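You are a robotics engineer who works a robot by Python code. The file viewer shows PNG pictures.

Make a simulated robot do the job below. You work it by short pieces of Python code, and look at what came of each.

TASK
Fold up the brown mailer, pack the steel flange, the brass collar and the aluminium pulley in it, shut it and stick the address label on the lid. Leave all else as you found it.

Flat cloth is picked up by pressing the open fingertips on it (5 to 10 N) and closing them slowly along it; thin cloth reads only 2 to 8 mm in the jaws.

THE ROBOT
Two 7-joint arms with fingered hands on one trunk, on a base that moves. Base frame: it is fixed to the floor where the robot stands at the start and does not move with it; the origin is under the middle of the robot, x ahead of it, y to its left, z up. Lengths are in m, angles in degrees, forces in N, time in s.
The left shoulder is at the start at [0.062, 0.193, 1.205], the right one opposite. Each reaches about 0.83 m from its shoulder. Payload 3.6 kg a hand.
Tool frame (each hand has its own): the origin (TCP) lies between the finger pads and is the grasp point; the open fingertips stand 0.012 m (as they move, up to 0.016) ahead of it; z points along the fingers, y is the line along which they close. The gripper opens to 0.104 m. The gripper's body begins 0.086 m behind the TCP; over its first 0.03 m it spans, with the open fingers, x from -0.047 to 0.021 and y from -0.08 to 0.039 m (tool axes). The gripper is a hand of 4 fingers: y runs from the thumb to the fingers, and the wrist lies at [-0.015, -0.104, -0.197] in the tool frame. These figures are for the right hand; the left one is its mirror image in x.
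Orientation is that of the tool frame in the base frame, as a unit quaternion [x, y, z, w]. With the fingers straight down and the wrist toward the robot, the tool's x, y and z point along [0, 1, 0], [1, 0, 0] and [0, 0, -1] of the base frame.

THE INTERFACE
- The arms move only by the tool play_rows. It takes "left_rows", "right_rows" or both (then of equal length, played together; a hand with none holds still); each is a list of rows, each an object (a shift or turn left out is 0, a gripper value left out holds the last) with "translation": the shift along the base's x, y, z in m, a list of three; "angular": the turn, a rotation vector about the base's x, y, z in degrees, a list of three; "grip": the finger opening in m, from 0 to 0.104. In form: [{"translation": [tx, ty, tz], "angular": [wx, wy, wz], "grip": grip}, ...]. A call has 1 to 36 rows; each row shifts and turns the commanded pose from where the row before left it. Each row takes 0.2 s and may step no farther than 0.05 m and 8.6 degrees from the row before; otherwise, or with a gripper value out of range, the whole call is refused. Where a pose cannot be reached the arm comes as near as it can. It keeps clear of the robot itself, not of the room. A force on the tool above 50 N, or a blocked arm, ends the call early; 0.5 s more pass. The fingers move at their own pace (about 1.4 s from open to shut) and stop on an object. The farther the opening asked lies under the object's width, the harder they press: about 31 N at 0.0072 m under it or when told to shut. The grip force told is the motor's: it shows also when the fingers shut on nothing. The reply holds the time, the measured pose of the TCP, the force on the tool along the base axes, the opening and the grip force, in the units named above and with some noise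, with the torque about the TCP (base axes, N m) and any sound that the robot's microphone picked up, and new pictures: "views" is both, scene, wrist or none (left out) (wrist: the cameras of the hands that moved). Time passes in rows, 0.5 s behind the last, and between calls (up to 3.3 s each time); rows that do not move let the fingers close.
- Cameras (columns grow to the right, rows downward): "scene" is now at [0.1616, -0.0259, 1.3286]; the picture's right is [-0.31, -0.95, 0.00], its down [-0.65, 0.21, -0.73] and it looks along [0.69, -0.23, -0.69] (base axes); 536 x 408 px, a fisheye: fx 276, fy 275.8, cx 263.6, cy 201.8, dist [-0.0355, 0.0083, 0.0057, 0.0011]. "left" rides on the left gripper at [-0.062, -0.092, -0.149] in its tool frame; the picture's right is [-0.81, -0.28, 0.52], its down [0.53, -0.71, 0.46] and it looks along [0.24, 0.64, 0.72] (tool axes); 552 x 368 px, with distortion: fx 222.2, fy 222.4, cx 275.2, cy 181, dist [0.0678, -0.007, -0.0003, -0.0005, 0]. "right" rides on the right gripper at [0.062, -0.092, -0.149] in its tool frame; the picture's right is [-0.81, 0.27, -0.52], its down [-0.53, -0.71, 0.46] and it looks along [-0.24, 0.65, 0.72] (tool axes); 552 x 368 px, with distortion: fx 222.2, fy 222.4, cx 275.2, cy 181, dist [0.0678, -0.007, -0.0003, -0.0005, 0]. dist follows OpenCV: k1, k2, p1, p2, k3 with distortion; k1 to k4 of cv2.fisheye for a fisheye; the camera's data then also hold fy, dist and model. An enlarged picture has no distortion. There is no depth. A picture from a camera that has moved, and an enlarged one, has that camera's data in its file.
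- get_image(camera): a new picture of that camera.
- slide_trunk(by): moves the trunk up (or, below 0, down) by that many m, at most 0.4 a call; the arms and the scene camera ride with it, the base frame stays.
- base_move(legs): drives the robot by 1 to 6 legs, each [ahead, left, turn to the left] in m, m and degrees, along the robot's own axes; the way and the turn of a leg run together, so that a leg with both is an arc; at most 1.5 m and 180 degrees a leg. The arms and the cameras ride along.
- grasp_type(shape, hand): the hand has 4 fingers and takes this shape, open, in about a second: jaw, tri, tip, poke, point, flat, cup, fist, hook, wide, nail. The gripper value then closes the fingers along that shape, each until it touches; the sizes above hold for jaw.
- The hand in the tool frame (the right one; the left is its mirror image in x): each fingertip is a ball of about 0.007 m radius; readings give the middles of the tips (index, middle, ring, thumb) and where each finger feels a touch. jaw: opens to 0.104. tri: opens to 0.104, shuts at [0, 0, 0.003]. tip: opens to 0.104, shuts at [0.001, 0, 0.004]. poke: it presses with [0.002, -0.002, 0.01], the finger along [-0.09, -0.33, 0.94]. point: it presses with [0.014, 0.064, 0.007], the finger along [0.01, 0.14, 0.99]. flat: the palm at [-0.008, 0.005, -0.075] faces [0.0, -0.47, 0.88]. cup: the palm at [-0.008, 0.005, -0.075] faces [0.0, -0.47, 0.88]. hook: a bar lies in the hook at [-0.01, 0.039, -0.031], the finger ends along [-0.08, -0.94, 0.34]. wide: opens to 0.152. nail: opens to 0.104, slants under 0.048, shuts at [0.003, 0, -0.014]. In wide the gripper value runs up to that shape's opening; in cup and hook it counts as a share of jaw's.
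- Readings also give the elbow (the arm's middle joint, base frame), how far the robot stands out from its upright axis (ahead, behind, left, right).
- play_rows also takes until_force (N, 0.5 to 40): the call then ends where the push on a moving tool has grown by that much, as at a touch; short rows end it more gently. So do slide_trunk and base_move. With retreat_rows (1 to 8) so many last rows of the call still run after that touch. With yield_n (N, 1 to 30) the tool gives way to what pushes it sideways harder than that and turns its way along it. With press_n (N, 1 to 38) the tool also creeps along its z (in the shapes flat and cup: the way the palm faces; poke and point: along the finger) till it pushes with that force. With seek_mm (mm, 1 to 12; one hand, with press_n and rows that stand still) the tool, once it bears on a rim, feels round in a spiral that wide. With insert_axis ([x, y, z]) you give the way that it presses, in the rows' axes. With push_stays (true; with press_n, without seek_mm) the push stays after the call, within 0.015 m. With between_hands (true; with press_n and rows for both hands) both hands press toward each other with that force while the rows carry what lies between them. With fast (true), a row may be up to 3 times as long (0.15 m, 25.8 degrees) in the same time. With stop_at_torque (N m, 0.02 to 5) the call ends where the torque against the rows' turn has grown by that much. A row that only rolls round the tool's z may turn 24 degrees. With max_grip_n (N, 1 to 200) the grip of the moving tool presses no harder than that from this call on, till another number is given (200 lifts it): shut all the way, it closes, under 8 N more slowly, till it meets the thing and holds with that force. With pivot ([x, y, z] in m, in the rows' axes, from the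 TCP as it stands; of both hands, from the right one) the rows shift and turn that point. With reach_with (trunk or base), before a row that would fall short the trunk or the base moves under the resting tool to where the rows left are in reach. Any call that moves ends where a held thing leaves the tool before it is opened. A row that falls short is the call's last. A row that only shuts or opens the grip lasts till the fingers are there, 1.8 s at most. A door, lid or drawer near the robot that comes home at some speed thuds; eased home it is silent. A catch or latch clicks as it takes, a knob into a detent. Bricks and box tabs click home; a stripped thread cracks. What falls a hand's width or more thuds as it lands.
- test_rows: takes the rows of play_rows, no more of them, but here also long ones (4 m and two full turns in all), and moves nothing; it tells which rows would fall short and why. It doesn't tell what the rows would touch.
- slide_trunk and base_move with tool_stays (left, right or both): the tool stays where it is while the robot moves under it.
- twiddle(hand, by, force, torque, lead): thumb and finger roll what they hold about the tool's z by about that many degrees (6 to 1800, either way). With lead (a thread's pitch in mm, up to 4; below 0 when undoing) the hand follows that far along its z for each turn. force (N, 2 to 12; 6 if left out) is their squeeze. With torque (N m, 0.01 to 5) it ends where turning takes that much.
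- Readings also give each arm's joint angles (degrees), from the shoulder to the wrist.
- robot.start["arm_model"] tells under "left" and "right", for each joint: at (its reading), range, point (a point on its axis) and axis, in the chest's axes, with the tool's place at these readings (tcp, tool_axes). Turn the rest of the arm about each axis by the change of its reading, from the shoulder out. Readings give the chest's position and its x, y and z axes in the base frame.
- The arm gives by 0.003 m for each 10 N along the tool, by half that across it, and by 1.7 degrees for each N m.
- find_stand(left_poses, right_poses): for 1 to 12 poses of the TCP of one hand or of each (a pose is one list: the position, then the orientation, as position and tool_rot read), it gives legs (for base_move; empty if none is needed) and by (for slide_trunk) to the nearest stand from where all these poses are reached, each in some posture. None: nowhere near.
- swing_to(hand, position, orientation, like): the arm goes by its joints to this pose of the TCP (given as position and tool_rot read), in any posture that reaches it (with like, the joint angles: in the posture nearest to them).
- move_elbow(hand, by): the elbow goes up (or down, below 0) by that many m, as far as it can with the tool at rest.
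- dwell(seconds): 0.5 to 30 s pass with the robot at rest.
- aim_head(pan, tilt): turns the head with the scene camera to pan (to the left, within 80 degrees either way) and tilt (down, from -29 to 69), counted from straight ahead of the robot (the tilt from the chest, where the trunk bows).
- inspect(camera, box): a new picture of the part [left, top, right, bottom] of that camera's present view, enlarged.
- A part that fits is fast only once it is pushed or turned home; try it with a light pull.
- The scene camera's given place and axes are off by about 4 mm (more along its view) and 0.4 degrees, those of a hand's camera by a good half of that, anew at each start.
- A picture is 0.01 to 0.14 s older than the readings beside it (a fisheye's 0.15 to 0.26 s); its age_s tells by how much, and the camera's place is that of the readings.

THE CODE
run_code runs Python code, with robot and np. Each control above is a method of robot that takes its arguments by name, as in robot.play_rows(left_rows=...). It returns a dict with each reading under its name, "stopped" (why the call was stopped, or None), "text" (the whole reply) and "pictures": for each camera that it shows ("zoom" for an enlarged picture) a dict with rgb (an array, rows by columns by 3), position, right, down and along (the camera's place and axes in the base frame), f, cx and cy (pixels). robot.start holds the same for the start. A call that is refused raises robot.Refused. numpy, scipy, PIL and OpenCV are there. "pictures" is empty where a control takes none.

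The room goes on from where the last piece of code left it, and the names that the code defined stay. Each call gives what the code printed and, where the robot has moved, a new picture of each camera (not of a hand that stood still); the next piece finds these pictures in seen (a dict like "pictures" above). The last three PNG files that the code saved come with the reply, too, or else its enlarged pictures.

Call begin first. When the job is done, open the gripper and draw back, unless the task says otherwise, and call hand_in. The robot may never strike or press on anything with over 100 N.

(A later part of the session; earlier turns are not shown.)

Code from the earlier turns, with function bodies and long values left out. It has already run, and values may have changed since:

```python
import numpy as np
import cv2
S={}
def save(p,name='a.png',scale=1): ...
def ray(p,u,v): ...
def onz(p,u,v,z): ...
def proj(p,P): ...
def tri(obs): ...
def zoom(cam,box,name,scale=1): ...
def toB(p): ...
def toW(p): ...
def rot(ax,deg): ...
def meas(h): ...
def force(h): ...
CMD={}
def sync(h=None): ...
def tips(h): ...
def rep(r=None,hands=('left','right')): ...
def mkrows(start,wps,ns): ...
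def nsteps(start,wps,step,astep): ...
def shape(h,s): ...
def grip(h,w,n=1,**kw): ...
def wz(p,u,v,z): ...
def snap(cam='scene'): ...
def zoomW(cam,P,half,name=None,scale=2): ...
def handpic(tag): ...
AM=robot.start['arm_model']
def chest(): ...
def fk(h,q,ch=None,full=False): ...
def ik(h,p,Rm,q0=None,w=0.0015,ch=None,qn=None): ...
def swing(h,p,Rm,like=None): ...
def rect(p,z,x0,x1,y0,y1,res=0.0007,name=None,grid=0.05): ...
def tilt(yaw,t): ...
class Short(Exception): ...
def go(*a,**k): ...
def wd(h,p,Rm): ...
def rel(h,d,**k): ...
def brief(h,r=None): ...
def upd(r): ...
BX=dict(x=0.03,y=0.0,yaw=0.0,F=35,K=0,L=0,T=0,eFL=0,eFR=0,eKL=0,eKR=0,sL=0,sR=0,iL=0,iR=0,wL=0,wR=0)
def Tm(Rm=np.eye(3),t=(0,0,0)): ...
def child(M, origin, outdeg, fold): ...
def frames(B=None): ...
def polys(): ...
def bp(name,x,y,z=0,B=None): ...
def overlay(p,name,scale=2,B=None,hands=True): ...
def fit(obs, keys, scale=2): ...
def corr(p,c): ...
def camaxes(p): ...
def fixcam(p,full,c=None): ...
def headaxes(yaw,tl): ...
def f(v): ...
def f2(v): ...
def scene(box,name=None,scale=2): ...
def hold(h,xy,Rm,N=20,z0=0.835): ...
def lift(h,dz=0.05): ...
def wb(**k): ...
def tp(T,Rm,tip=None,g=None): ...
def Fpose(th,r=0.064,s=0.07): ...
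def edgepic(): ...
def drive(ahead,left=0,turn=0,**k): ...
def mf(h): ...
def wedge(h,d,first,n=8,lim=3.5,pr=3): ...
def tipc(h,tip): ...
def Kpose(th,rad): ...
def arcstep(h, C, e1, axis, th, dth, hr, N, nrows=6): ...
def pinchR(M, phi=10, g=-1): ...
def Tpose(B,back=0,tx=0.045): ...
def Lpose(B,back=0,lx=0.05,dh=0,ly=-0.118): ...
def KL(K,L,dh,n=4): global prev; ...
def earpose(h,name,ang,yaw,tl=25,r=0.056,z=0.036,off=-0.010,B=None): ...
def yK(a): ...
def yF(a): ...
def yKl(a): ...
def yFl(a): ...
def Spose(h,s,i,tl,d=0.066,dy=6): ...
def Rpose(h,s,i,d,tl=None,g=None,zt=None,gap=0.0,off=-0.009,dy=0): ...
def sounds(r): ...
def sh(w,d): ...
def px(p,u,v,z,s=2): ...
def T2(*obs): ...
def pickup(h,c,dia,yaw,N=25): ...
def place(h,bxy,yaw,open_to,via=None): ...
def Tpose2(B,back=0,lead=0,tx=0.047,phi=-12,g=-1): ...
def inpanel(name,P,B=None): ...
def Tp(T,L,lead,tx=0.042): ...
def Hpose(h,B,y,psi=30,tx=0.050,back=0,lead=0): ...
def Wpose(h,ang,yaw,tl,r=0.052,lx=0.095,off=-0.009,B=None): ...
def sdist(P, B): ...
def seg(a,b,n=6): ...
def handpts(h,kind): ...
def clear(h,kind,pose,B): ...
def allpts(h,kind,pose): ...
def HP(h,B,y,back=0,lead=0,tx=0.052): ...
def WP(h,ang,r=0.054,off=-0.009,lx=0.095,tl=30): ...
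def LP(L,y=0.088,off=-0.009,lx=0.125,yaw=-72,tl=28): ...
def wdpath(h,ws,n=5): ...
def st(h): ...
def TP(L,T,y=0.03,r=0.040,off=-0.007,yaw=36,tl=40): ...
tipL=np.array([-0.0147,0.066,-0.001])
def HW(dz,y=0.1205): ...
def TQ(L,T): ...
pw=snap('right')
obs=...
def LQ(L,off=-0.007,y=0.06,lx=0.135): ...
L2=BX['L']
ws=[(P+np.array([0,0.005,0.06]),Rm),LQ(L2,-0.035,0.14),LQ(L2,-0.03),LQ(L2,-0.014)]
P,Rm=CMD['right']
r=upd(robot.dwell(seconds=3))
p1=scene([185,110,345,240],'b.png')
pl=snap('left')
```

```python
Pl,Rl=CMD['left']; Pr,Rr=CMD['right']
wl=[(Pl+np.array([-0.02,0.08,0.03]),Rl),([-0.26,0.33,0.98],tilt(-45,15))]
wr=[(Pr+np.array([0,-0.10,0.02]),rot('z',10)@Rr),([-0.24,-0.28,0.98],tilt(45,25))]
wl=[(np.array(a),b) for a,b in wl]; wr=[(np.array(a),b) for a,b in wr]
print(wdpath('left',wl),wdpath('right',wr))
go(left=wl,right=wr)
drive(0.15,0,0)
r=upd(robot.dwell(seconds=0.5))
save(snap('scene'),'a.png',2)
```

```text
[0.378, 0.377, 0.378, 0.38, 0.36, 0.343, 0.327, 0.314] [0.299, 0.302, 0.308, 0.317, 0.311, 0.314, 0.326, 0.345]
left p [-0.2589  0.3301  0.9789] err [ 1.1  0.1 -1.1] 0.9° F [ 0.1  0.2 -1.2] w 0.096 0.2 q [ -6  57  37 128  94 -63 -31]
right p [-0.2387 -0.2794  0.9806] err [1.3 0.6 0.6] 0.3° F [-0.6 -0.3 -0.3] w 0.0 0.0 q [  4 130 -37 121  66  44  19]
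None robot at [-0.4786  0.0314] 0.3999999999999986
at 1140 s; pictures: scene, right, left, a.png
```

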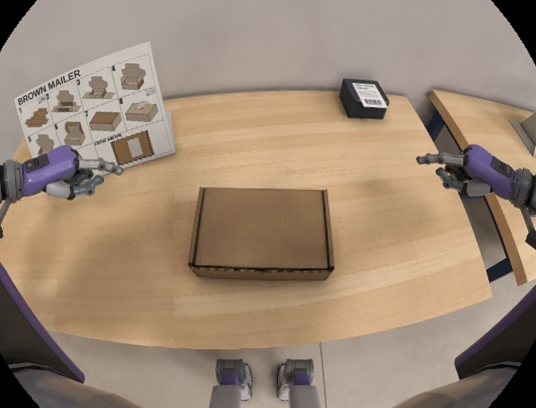

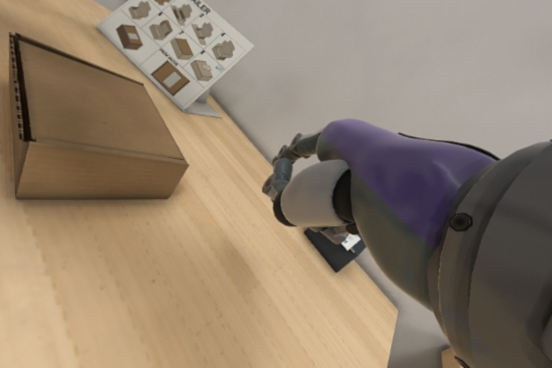

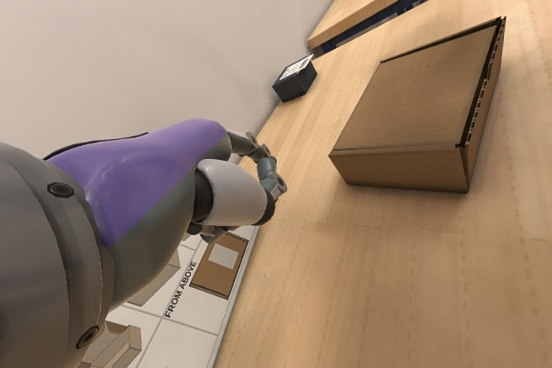

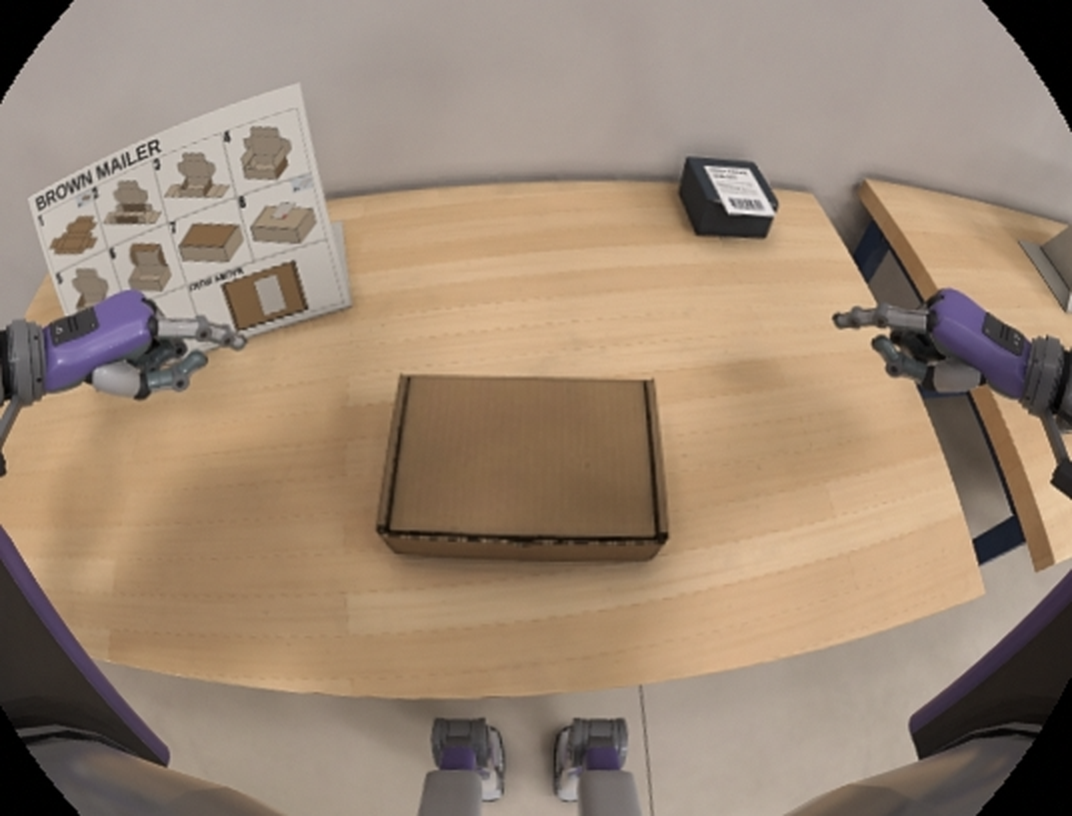

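```python
pc=scene([100,118,170,178],'a.png'); pc2=scene([115,85,170,135],'b.png'); pd=scene([332,68,398,128],'c.png')
```

```text
at 1140 s; pictures: a.png, b.png, c.png
```

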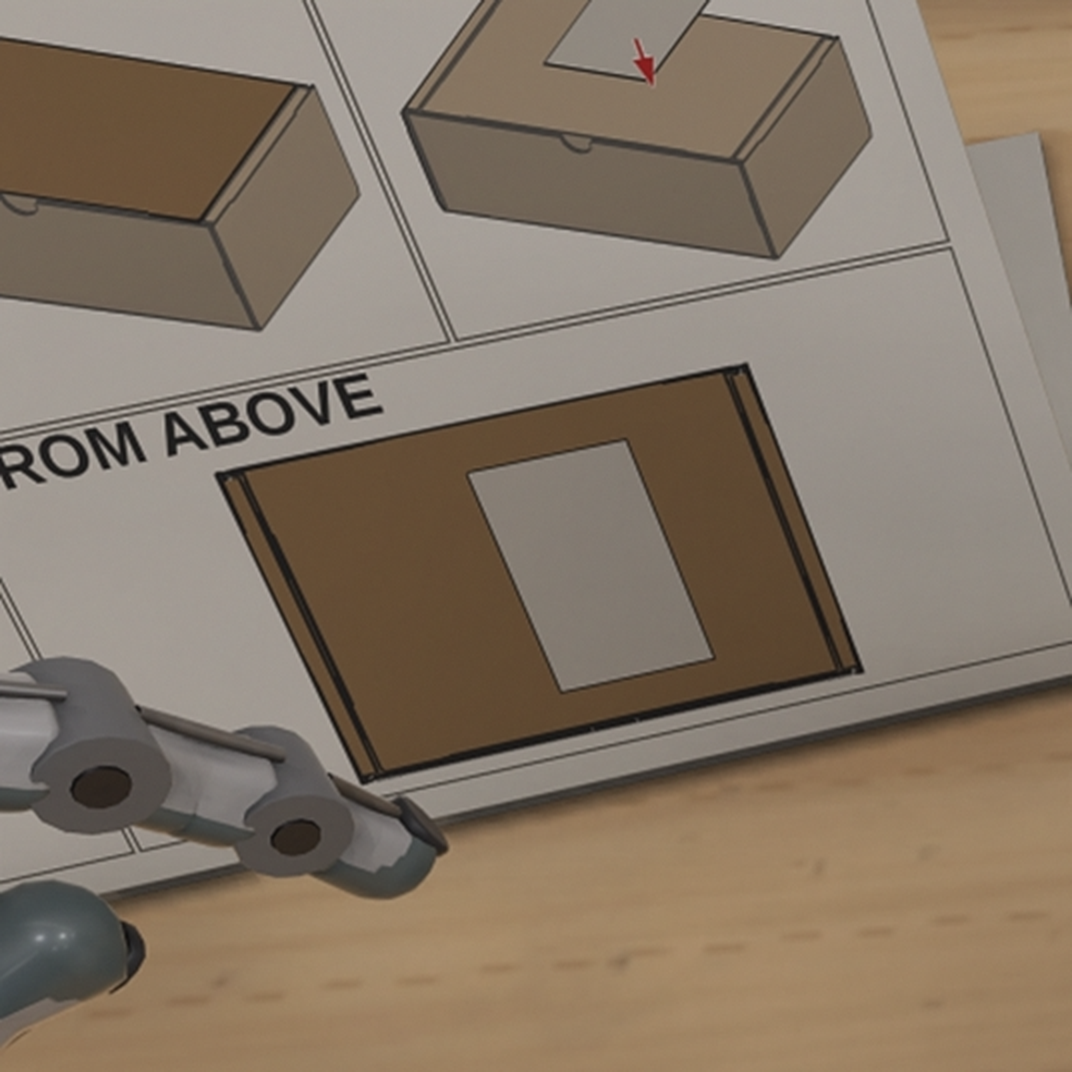

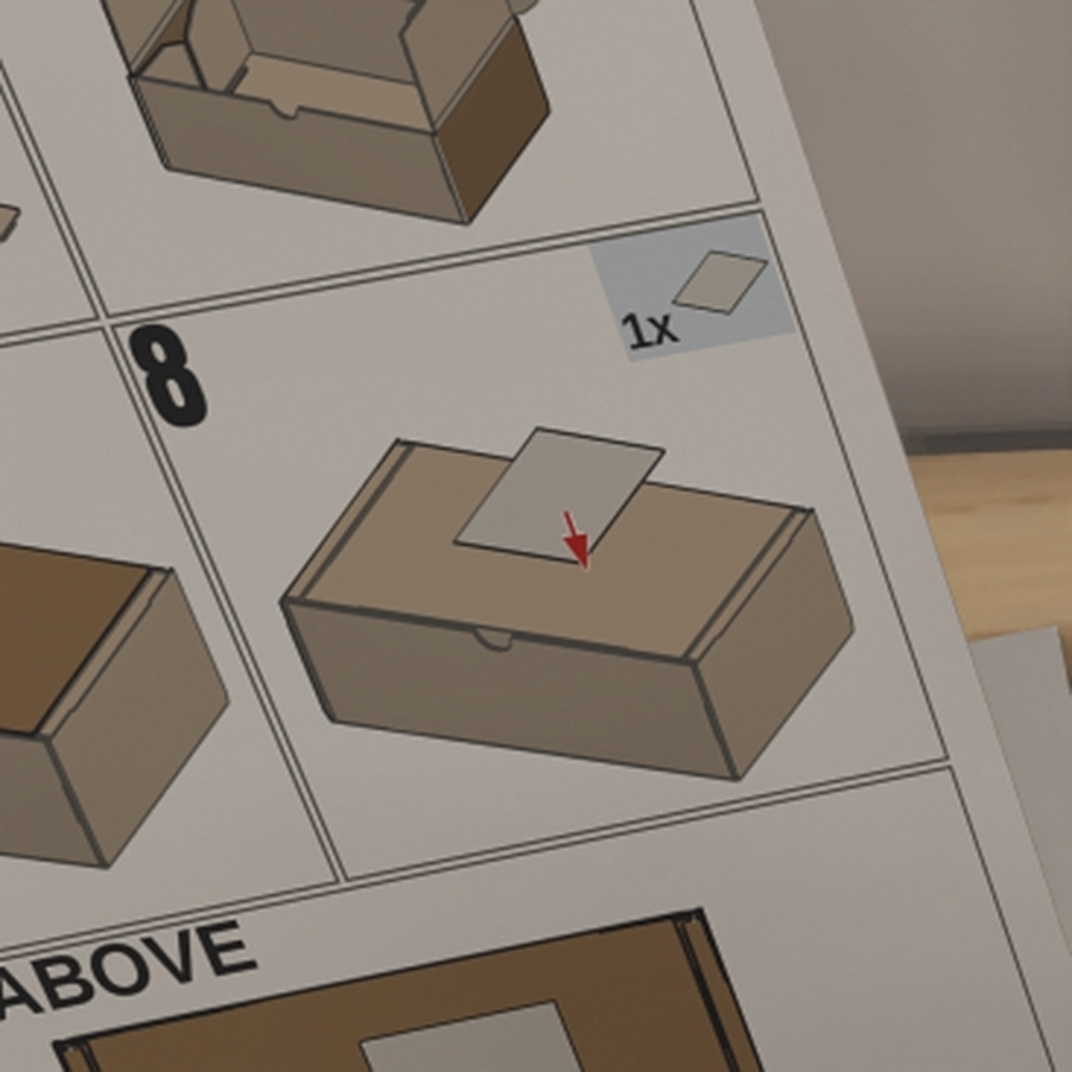

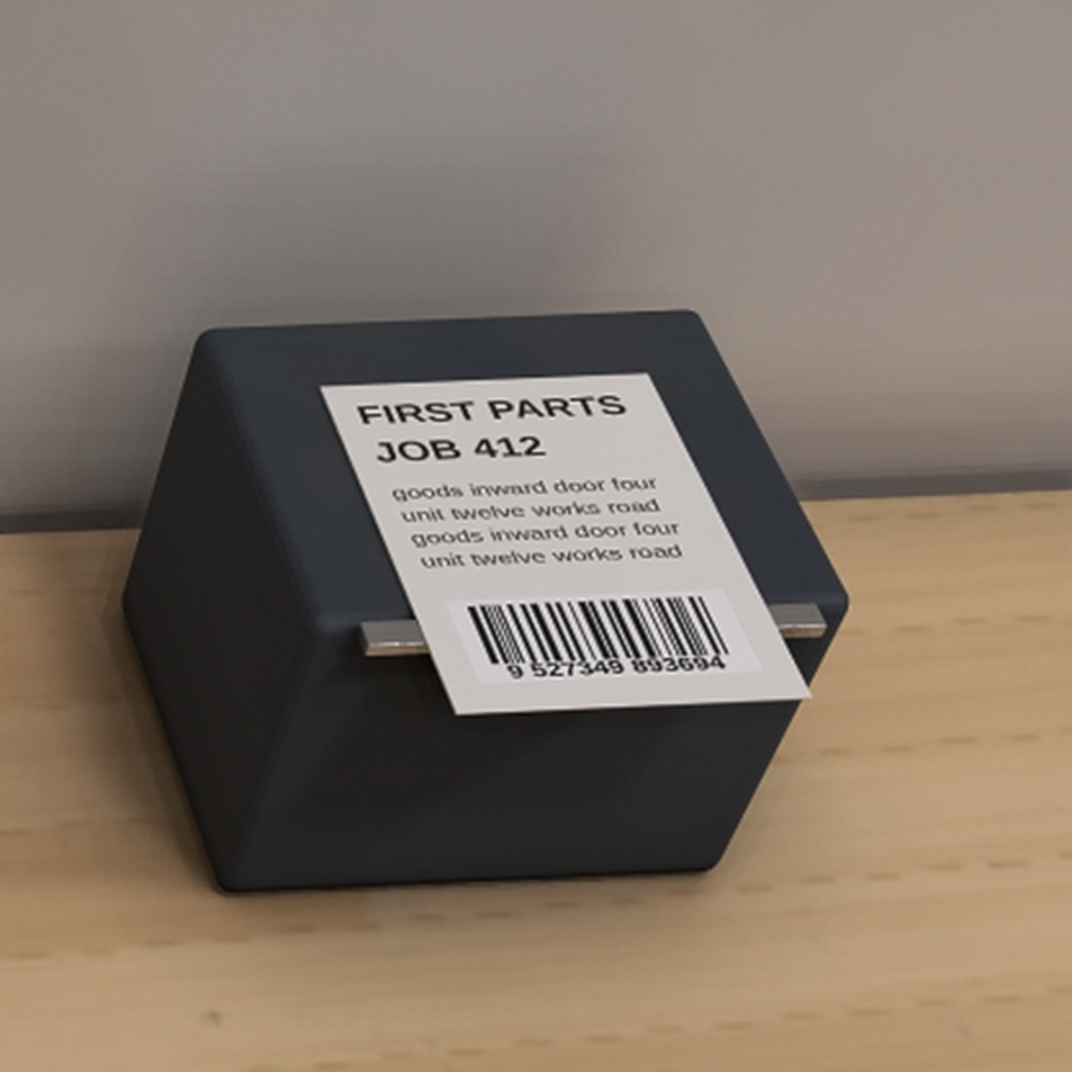

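```python
Hh=cv2.getPerspectiveTransform(np.float32([(217,474),(747,364),(862,672),(362,784)]),np.float32([(0.0825,0.1235),(0.0825,-0.1235),(-0.0825,-0.1235),(-0.0825,0.1235)]))
lab=cv2.perspectiveTransform(np.float32([[(469,473),(626,438),(713,658),(562,692)]]),Hh)[0]; print(lab.round(4),lab.mean(0))
for z in (0.87,0.875,0.88):
    C=np.array([px(pd,u,v,z) for u,v in ((320,386),(647,373),(812,697),(456,714))]); print(z,C.round(4).tolist(),np.linalg.norm(C-np.roll(C,1,0),axis=1).round(4))
print('bottom',px(pd,225,892,0.7995),px(pd,714,868,0.7995),px(pd,122,608,0.7995))
b1=px(pd,225,892,0.7995)
for z in (0.87,0.875,0.88): print(z,px(pd,322,618,z),px(pd,850,603,z),'bar',px(pd,366,643,z),px(pd,826,624,z))
pl=snap('left'); pz=zoomW('left',[0.29,-0.265,0.87],28,'a.png',2)
print(S['right_joint angles'],S['left_joint angles'],S['stands out'])
```

```text
[[ 0.0584  0.017 ]
 [ 0.0594 -0.0575]
 [-0.0582 -0.0573]
 [-0.0585  0.0171]] [ 0.0003 -0.0202]
0.87 [[0.3616, -0.2299, 0.87], [0.3669, -0.3062, 0.87], [0.2524, -0.3142, 0.87], [0.2465, -0.2376, 0.87]] [0.1153 0.0765 0.1148 0.0768]
0.875 [[0.3539, -0.227, 0.875], [0.3591, -0.3024, 0.875], [0.2458, -0.3103, 0.875], [0.2401, -0.2346, 0.875]] [0.1141 0.0756 0.1135 0.0759]
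0.88 [[0.3461, -0.224, 0.88], [0.3513, -0.2986, 0.88], [0.2393, -0.3064, 0.88], [0.2336, -0.2315, 0.88]] [0.1128 0.0747 0.1123 0.0751]
bottom [ 0.2739 -0.2133  0.7995] [ 0.2827 -0.3299  0.7995] [ 0.3783 -0.2049  0.7995]
0.87 [ 0.2782 -0.2151  0.87  ] [ 0.2838 -0.3306  0.87  ] bar [ 0.2698 -0.2231  0.87  ] [ 0.2766 -0.3236  0.87  ]
0.875 [ 0.2713 -0.2124  0.875 ] [ 0.2769 -0.3266  0.875 ] bar [ 0.2631 -0.2202  0.875 ] [ 0.2698 -0.3196  0.875 ]
0.88 [ 0.2645 -0.2096  0.88  ] [ 0.27   -0.3225  0.88  ] bar [ 0.2563 -0.2173  0.88  ] [ 0.263  -0.3156  0.88  ]
[3.9, 130.1, -36.6, 121.2, 65.7, 44.2, 18.9] [-5.8, 57.3, 37.0, 128.0, 93.7, -63.3, -30.9] [0.433, 0.26, 0.54, 0.541]
at 1140 s; pictures: a.png
```

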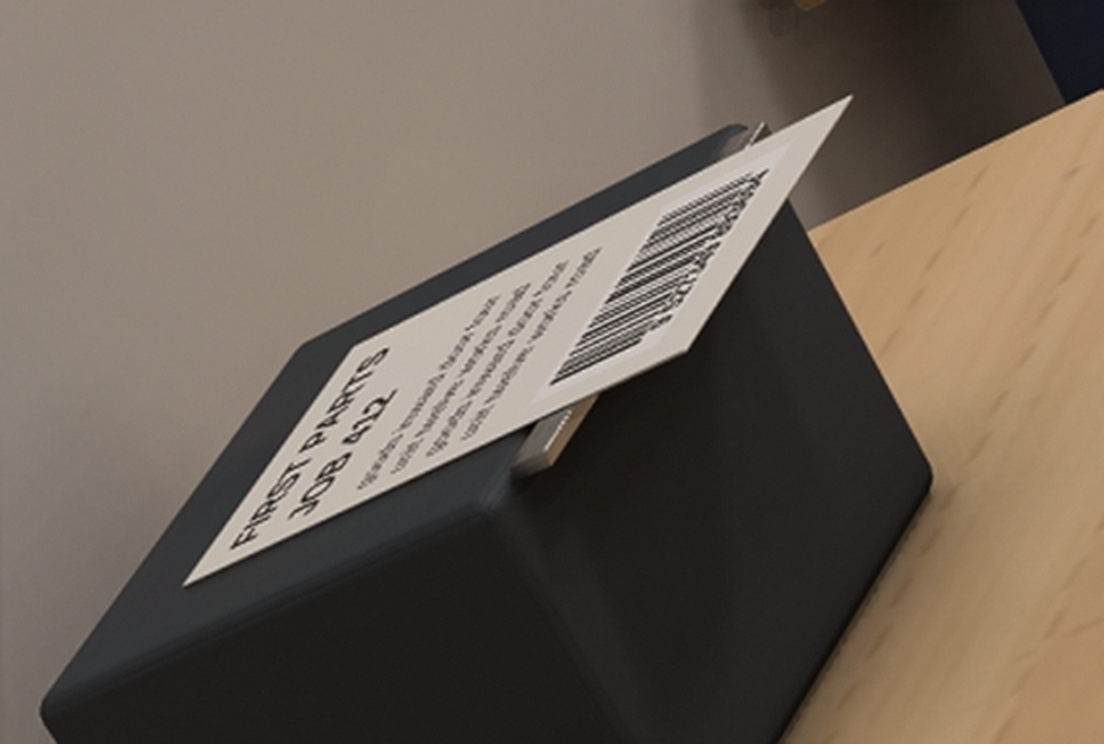

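```python
LC=[T2((pd,*a),(pz,*b)) for a,b in (((320,386),(184,586)),((647,373),(355,345)),((812,697),(852,96)),((456,714),(686,351)))]
print(LC)
print('bar',T2((pd,366,643),(pz,546,454)))
for al in (26,30,34):
    for P in ([0.17,-0.277,0.90],[0.251,-0.272,0.877]):
        Rm=tilt(4,90-al); P=np.array(P); q,e,a=ik('right',P,Rm,[50,20,0,60,0,30,0]); print(al,q.round(0),round(e,4),round(wd('right',P,Rm),3),(P+Rm@[-0.015,-0.104,-0.197]).round(3))
print(AM['right']['range'])
```

```text
[(array([ 0.3518, -0.2255,  0.8777]), array([0.0012, 0.0012])), (array([ 0.3557, -0.3   ,  0.8785]), array([0.0012, 0.0012])), (array([ 0.2436, -0.3082,  0.8781]), array([0.0012, 0.0012])), (array([ 0.2388, -0.2332,  0.8775]), array([0.0013, 0.0013]))]
bar (array([ 0.2622, -0.2193,  0.8766]), array([0.0008, 0.0008]))
26 [35. 26. -6. 77. 11. 15. 16.] 0.0 0.505 [-0.051 -0.307  0.893]
26 [ 56.  20. -13.  44.   3.  28.  21.] 0.0 0.579 [ 0.03  -0.302  0.87 ]
30 [35. 28. -7. 81. 13.  8. 16.] 0.0 0.496 [-0.051 -0.307  0.908]
30 [ 55.  22. -15.  49.   5.  21.  22.] 0.0 0.57 [ 0.03  -0.302  0.885]
34 [35. 29. -8. 83. 15.  2. 16.] 0.0 0.487 [-0.05  -0.307  0.924]
34 [ 55.  25. -18.  54.   8.  14.  22.] 0.0 0.562 [ 0.031 -0.302  0.901]
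[[-66.0, 170.0], [-23.0, 147.0], [-147.0, 147.0], [2.0, 144.0], [-164.0, 164.0], [-115.0, 115.0], [-172.0, 172.0]]
at 1140 s; pictures: none, as the robot has not moved
```

```python
shape('right','tri'); grip('right',0.032)
RG=tilt(4,60); Pp=np.array([0.10,-0.285,0.99]); q1,e,a=ik('right',Pp,RG,[35,28,-7,81,13,8,16]); print(q1.round(0),e)
q0=np.array(S['right_joint angles'],float)
for t in np.linspace(0,1,7):
    P,RR=fk('right',q0+(q1-q0)*t,chest()); print(P.round(3),(P+RR@[-0.015,-0.104,-0.197]).round(3))
```

```text
right tri [[0.0086, 0.0574, 0.0033], [-0.0086, 0.0511, 0.0036], [-0.0247, -0.0079, -0.0545], [0.0014, -0.0565, 0.003]] None
[ 21.  33.   5. 109.  15.  -9.  19.] 8.598913390277976e-06
[-0.088 -0.279  0.98 ] [-0.203 -0.415  1.114]
[-0.066 -0.25   0.967] [-0.19  -0.399  1.078]
[-0.033 -0.228  0.968] [-0.174 -0.379  1.053]
[ 0.006 -0.22   0.978] [-0.157 -0.361  1.036]
[ 0.046 -0.228  0.993] [-0.142 -0.344  1.024]
[ 0.079 -0.253  1.   ] [-0.13  -0.33   1.013]
[ 0.1   -0.285  0.99 ] [-0.121 -0.315  0.998]
at 1143 s; pictures: scene, right
```

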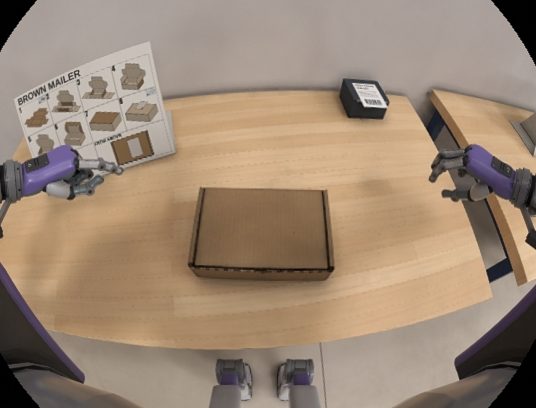

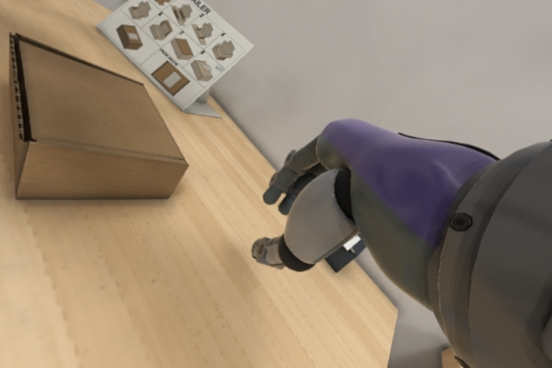

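```python
swing('right',Pp,RG,q1)
le=np.array([np.cos(np.radians(4)),np.sin(np.radians(4)),0]); LF=np.array([0.2412,-0.2707,0.8775])
def GP(d,dz=0,Rm=RG): return tp(LF+le*d+np.array([0,0,dz]),Rm,np.array([0,0,0.0035]))
go(right=[GP(-0.08,0.03),GP(-0.035)],step=0.02,hold=3); print(S['right_elbow'],toW(S['right_elbow']))
r=upd(robot.dwell(seconds=0.5))
pd2=scene([332,68,398,138],'b.png'); overlay(pd2,'b.png'); pw=zoomW('right',LF,70,'a.png',2); overlay(pw,'a.png'); pz2=zoomW('left',LF,32,'c.png',2); overlay(pz2,'c.png')
```

```text
right p [ 0.1005 -0.2839  0.9889] err [ 0.5  1.1 -1.1] 0.4° F [ 0.1 -1.1 -0.3] w 0.032 0.1 q [ 21  47  -6 109 -50 -14  95]
  | left_mean force: [-0.18, -0.17, -0.07]
  | right_mean force: [0.51, 0.12, -0.48]
right p [ 0.2038 -0.2735  0.8783] err [ 0.5 -0.1 -1. ] 0.2° F [-0.5 -0.   0.8] w 0.032 0.0 q [ 44   8  17  67 -65  24  68]
[0.58, -0.1117, 0.9263] [-0.2897 -0.2135  0.9263]
at 1149 s; pictures: scene, right, b.png, a.png, c.png
```

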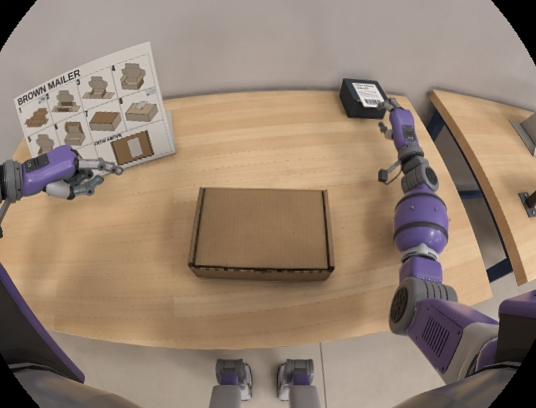

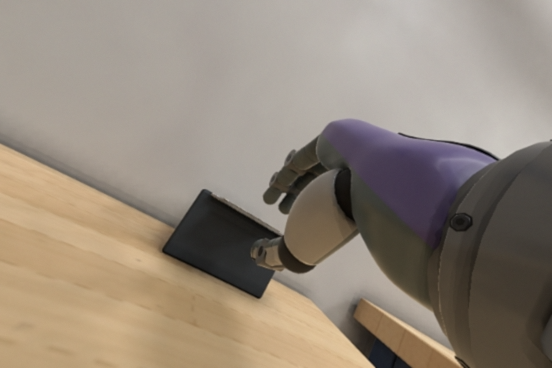

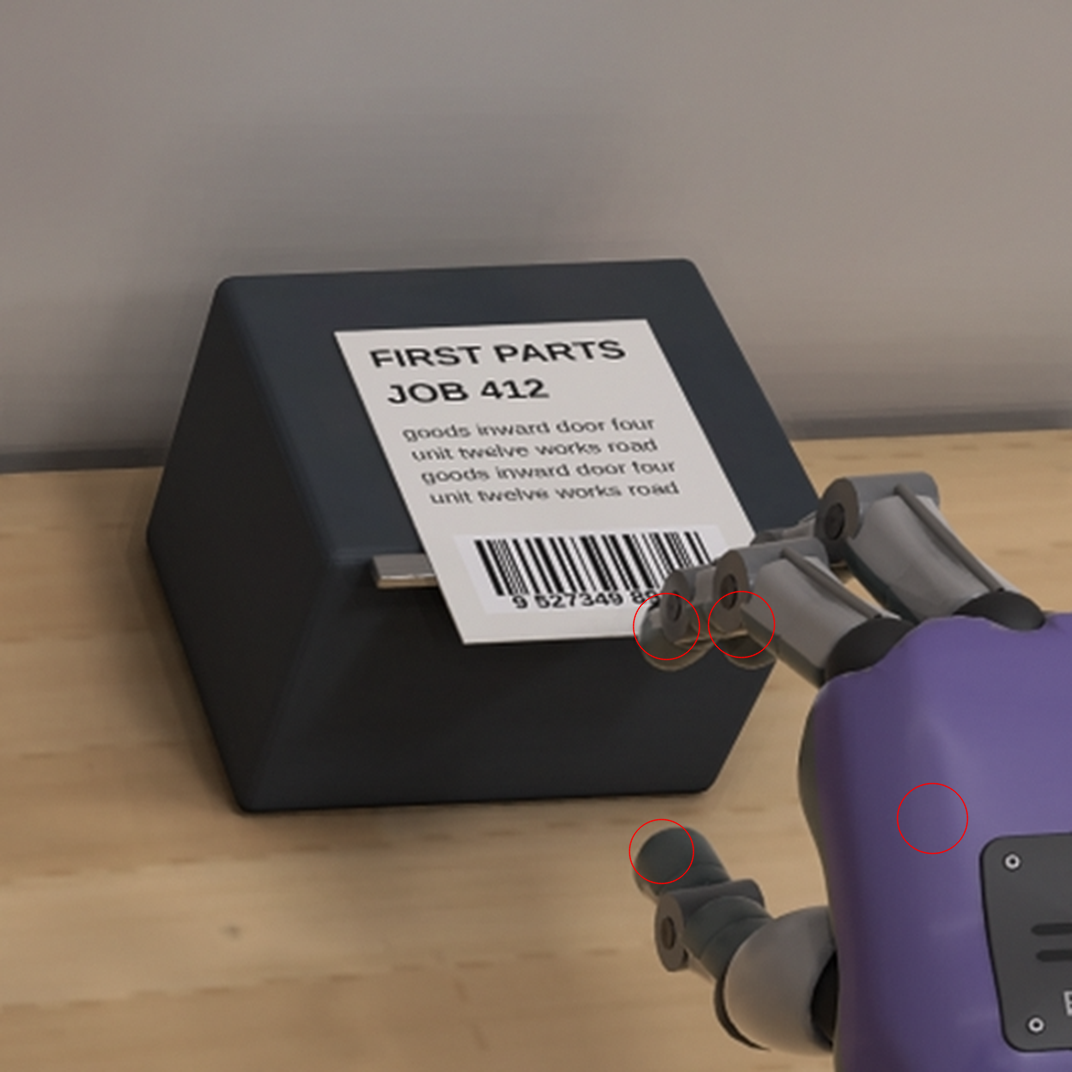

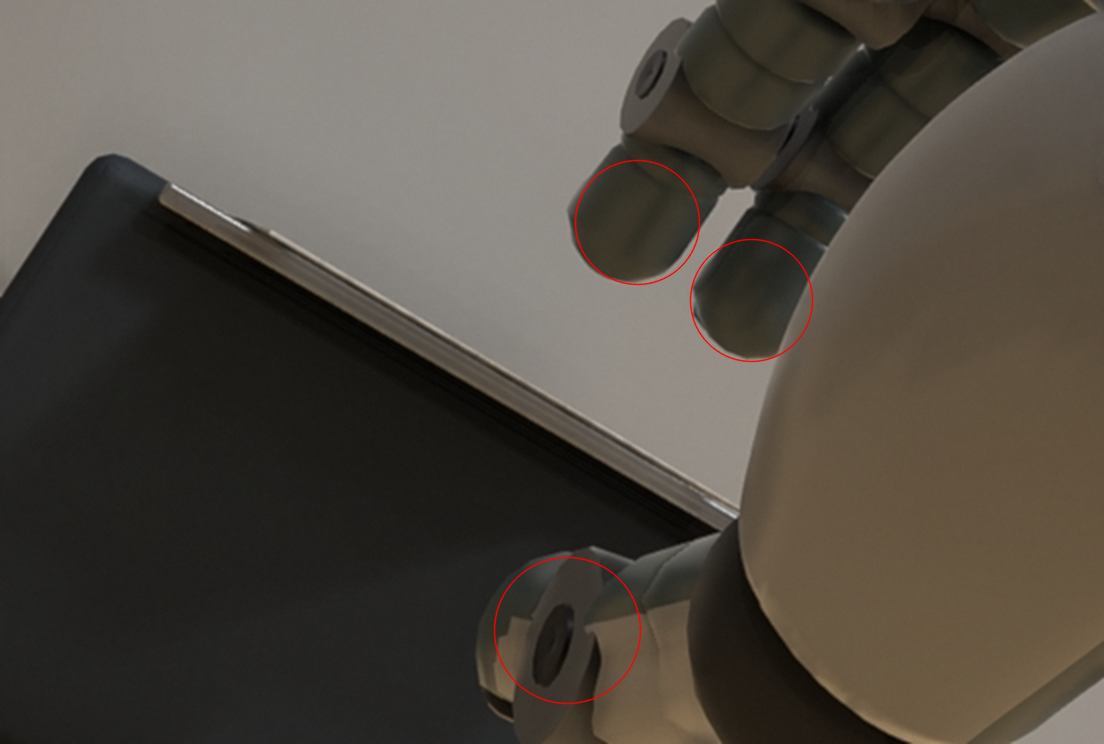

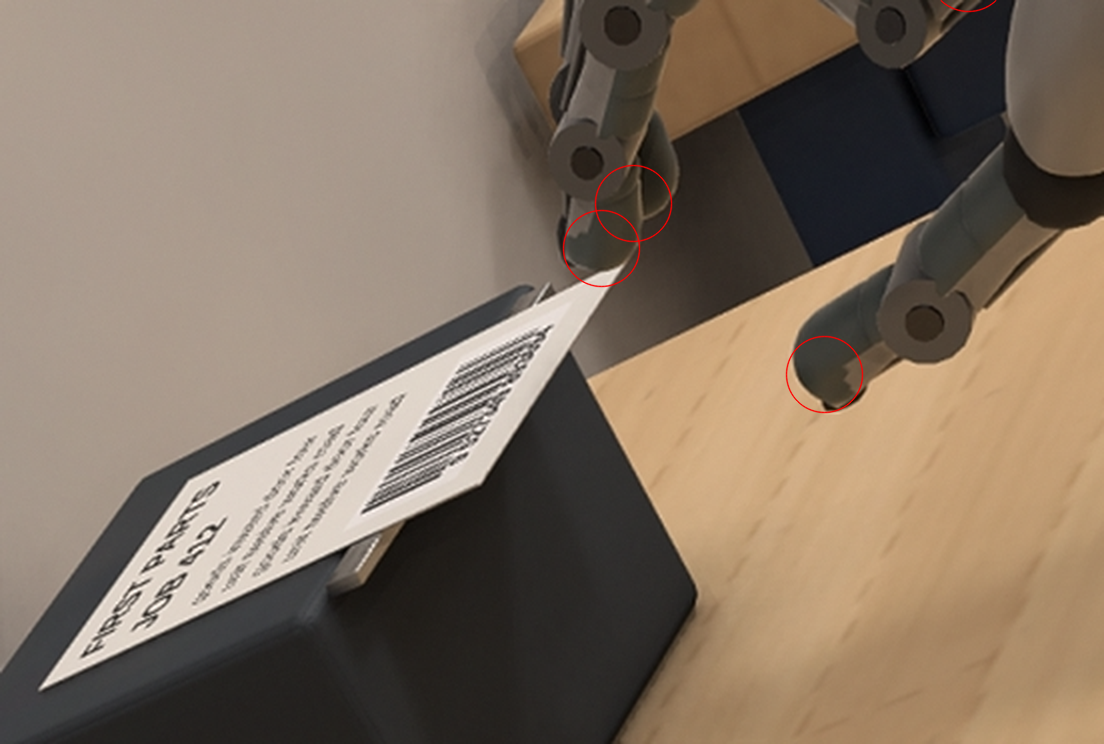

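```python
print(T2((pd2,464,643),(pw,270,231)), T2((pd2,464,643),(pz2,480,486)), T2((pd2,379,573),(pw,170,184)))
go(right=[GP(0.0125,-0.0008)],step=0.008,hold=3); 
r=upd(robot.dwell(seconds=0.5)); print(tips('right').round(4))
pd2=scene([340,72,398,130],'b.png'); pw=zoomW('right',LF,60,'a.png',2); pz2=zoomW('left',LF,24,'c.png',2)
```

```text
(array([ 0.2378, -0.2328,  0.876 ]), array([0.0011, 0.0011])) (array([ 0.2394, -0.2337,  0.877 ]), array([0.0014, 0.0014])) (array([ 0.2628, -0.2194,  0.8751]), array([0.001, 0.001]))
  | left_mean force: [-0.07, 0.29, -0.31]
  | right_mean force: [0.14, -0.07, -0.4]
right p [ 0.2516 -0.2716  0.8778] err [ 1.  -1.5 -0.6] 0.2° F [ 0.1 -0.3  0.2] w 0.032 0.1 q [ 56   7  20  50 -62  28  57]
[[ 0.2655 -0.2632  0.896 ]
 [ 0.267  -0.2795  0.8954]
 [ 0.2026 -0.2992  0.8996]
 [ 0.243  -0.2727  0.8561]]
at 1152 s; pictures: scene, right, b.png, a.png, c.png
```

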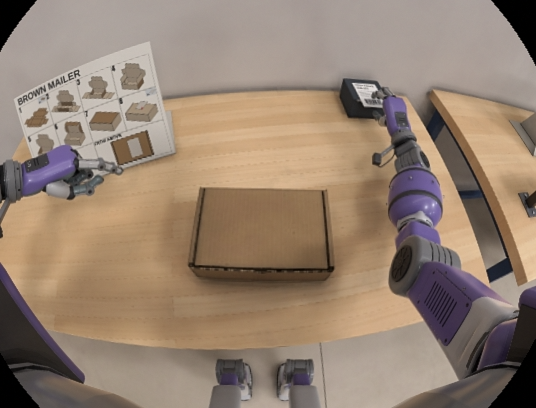

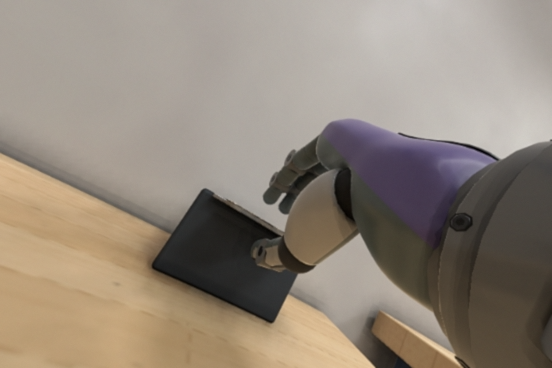

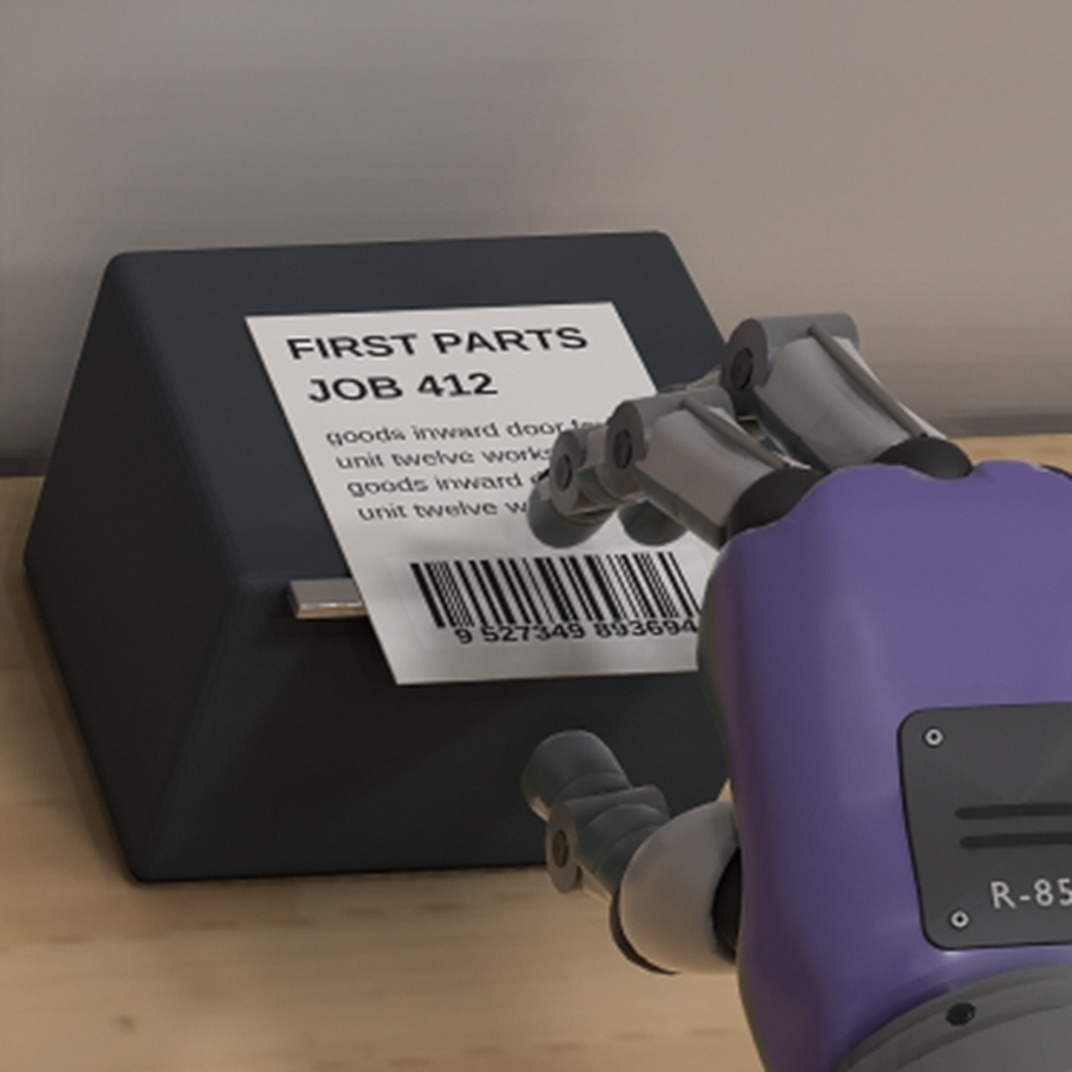

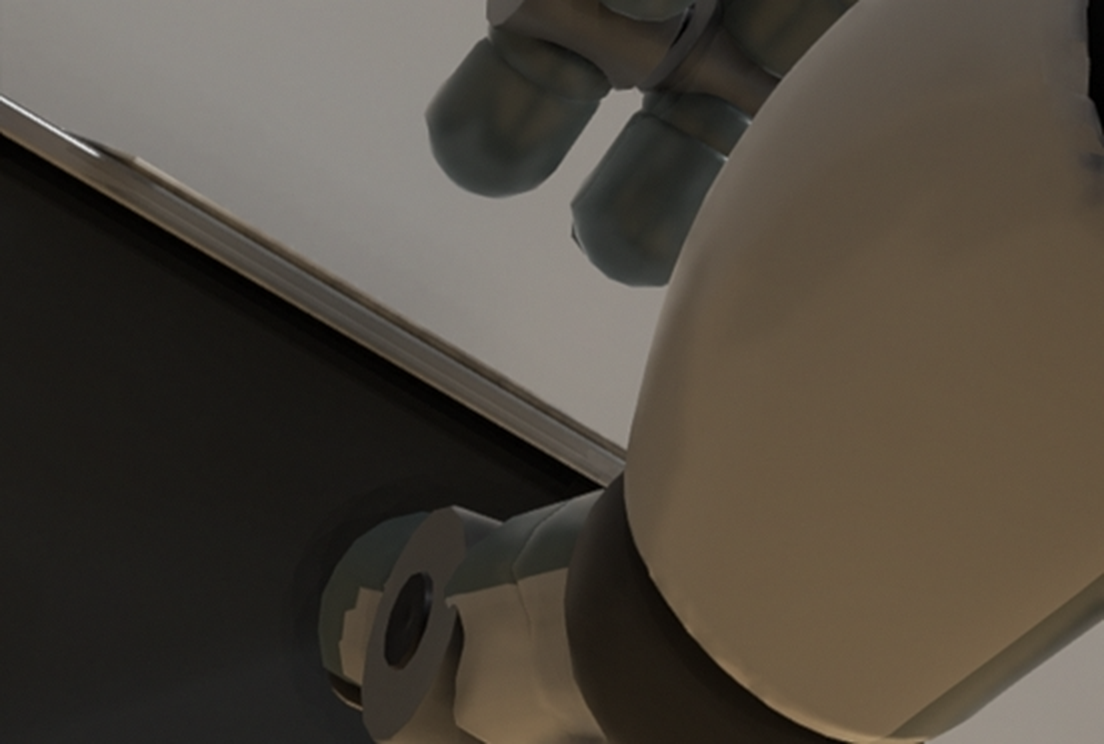

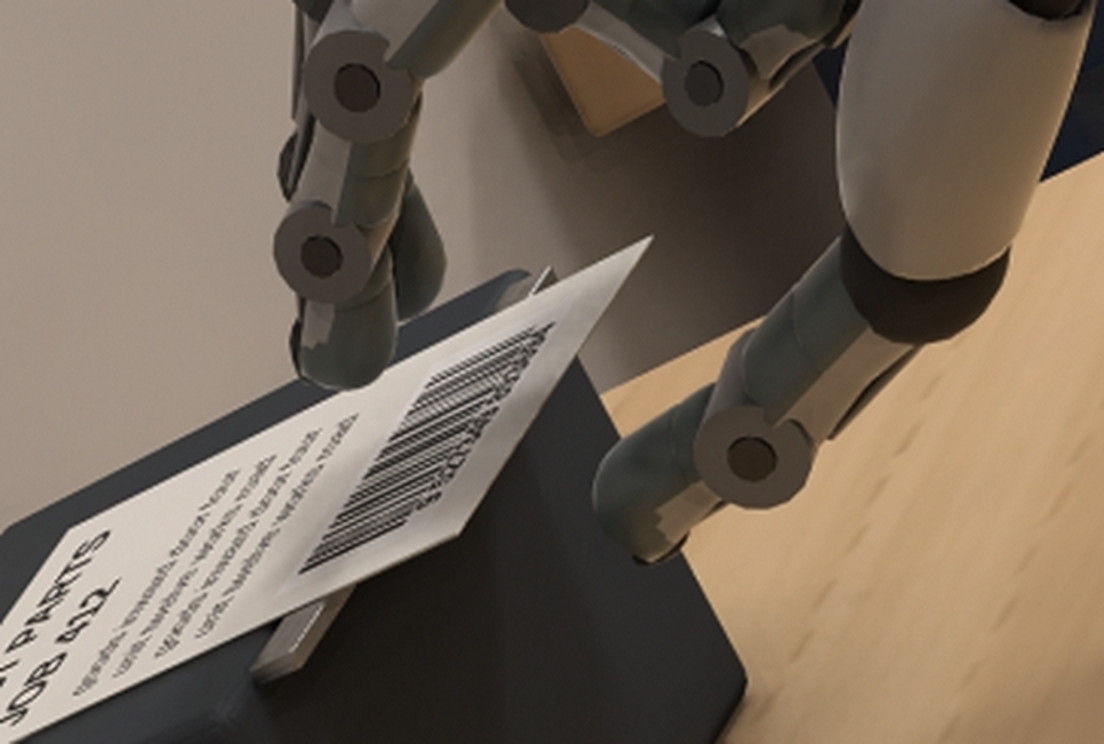

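```python
r=grip('right',0.012,max_grip_n=7); r=grip('right',0.0,max_grip_n=7); r=rel('right',[0,0,0],hold=4); st('right'); sounds(r); print(S['right_fingertips'],tips('right').round(4))
pd2=scene([340,72,398,130],'b.png'); pw=zoomW('right',LF,60,'a.png',2); pz2=zoomW('left',LF,28,'c.png',2)
```

```text
| left_mean force: [-0.07, -0.01, -0.14]
  | right_mean force: [0.12, -0.45, 0.13]
  | right_touch: [[0.0092, 0.0025, 0.0063], [-0.0051, 0.0036, 0.0104], -, [0.0014, -0.0053, -0.004]]
right p [ 0.2515 -0.2717  0.8779] err [ 0.8 -1.7 -0.5] 0.2° F [-0.9  0.4  0.3] w 0.0002 7.3 q [ 56   7  20  50 -62  29  56]
  r F [ 0.3 -0.3  0.1] tq [-0.03 -0.08 -0.01] q [56.0, 7.0, 20.0, 50.0, -62.0, 29.0, 56.0] touch [[0.0092, 0.0025, 0.0063], [-0.0051, 0.0036, 0.0104], None, [0.0014, -0.0053, -0.004]]
[[0.0093, 0.0066, 0.004], [-0.0077, 0.0067, 0.0044], [-0.025, -0.0051, -0.0648], [0.0011, -0.0077, 0.0032]] [[ 0.2576 -0.262   0.8816]
 [ 0.2591 -0.2789  0.8815]
 [ 0.1946 -0.3008  0.9057]
 [ 0.2504 -0.2707  0.8696]]
at 1155 s; pictures: scene, right, b.png, a.png, c.png
```

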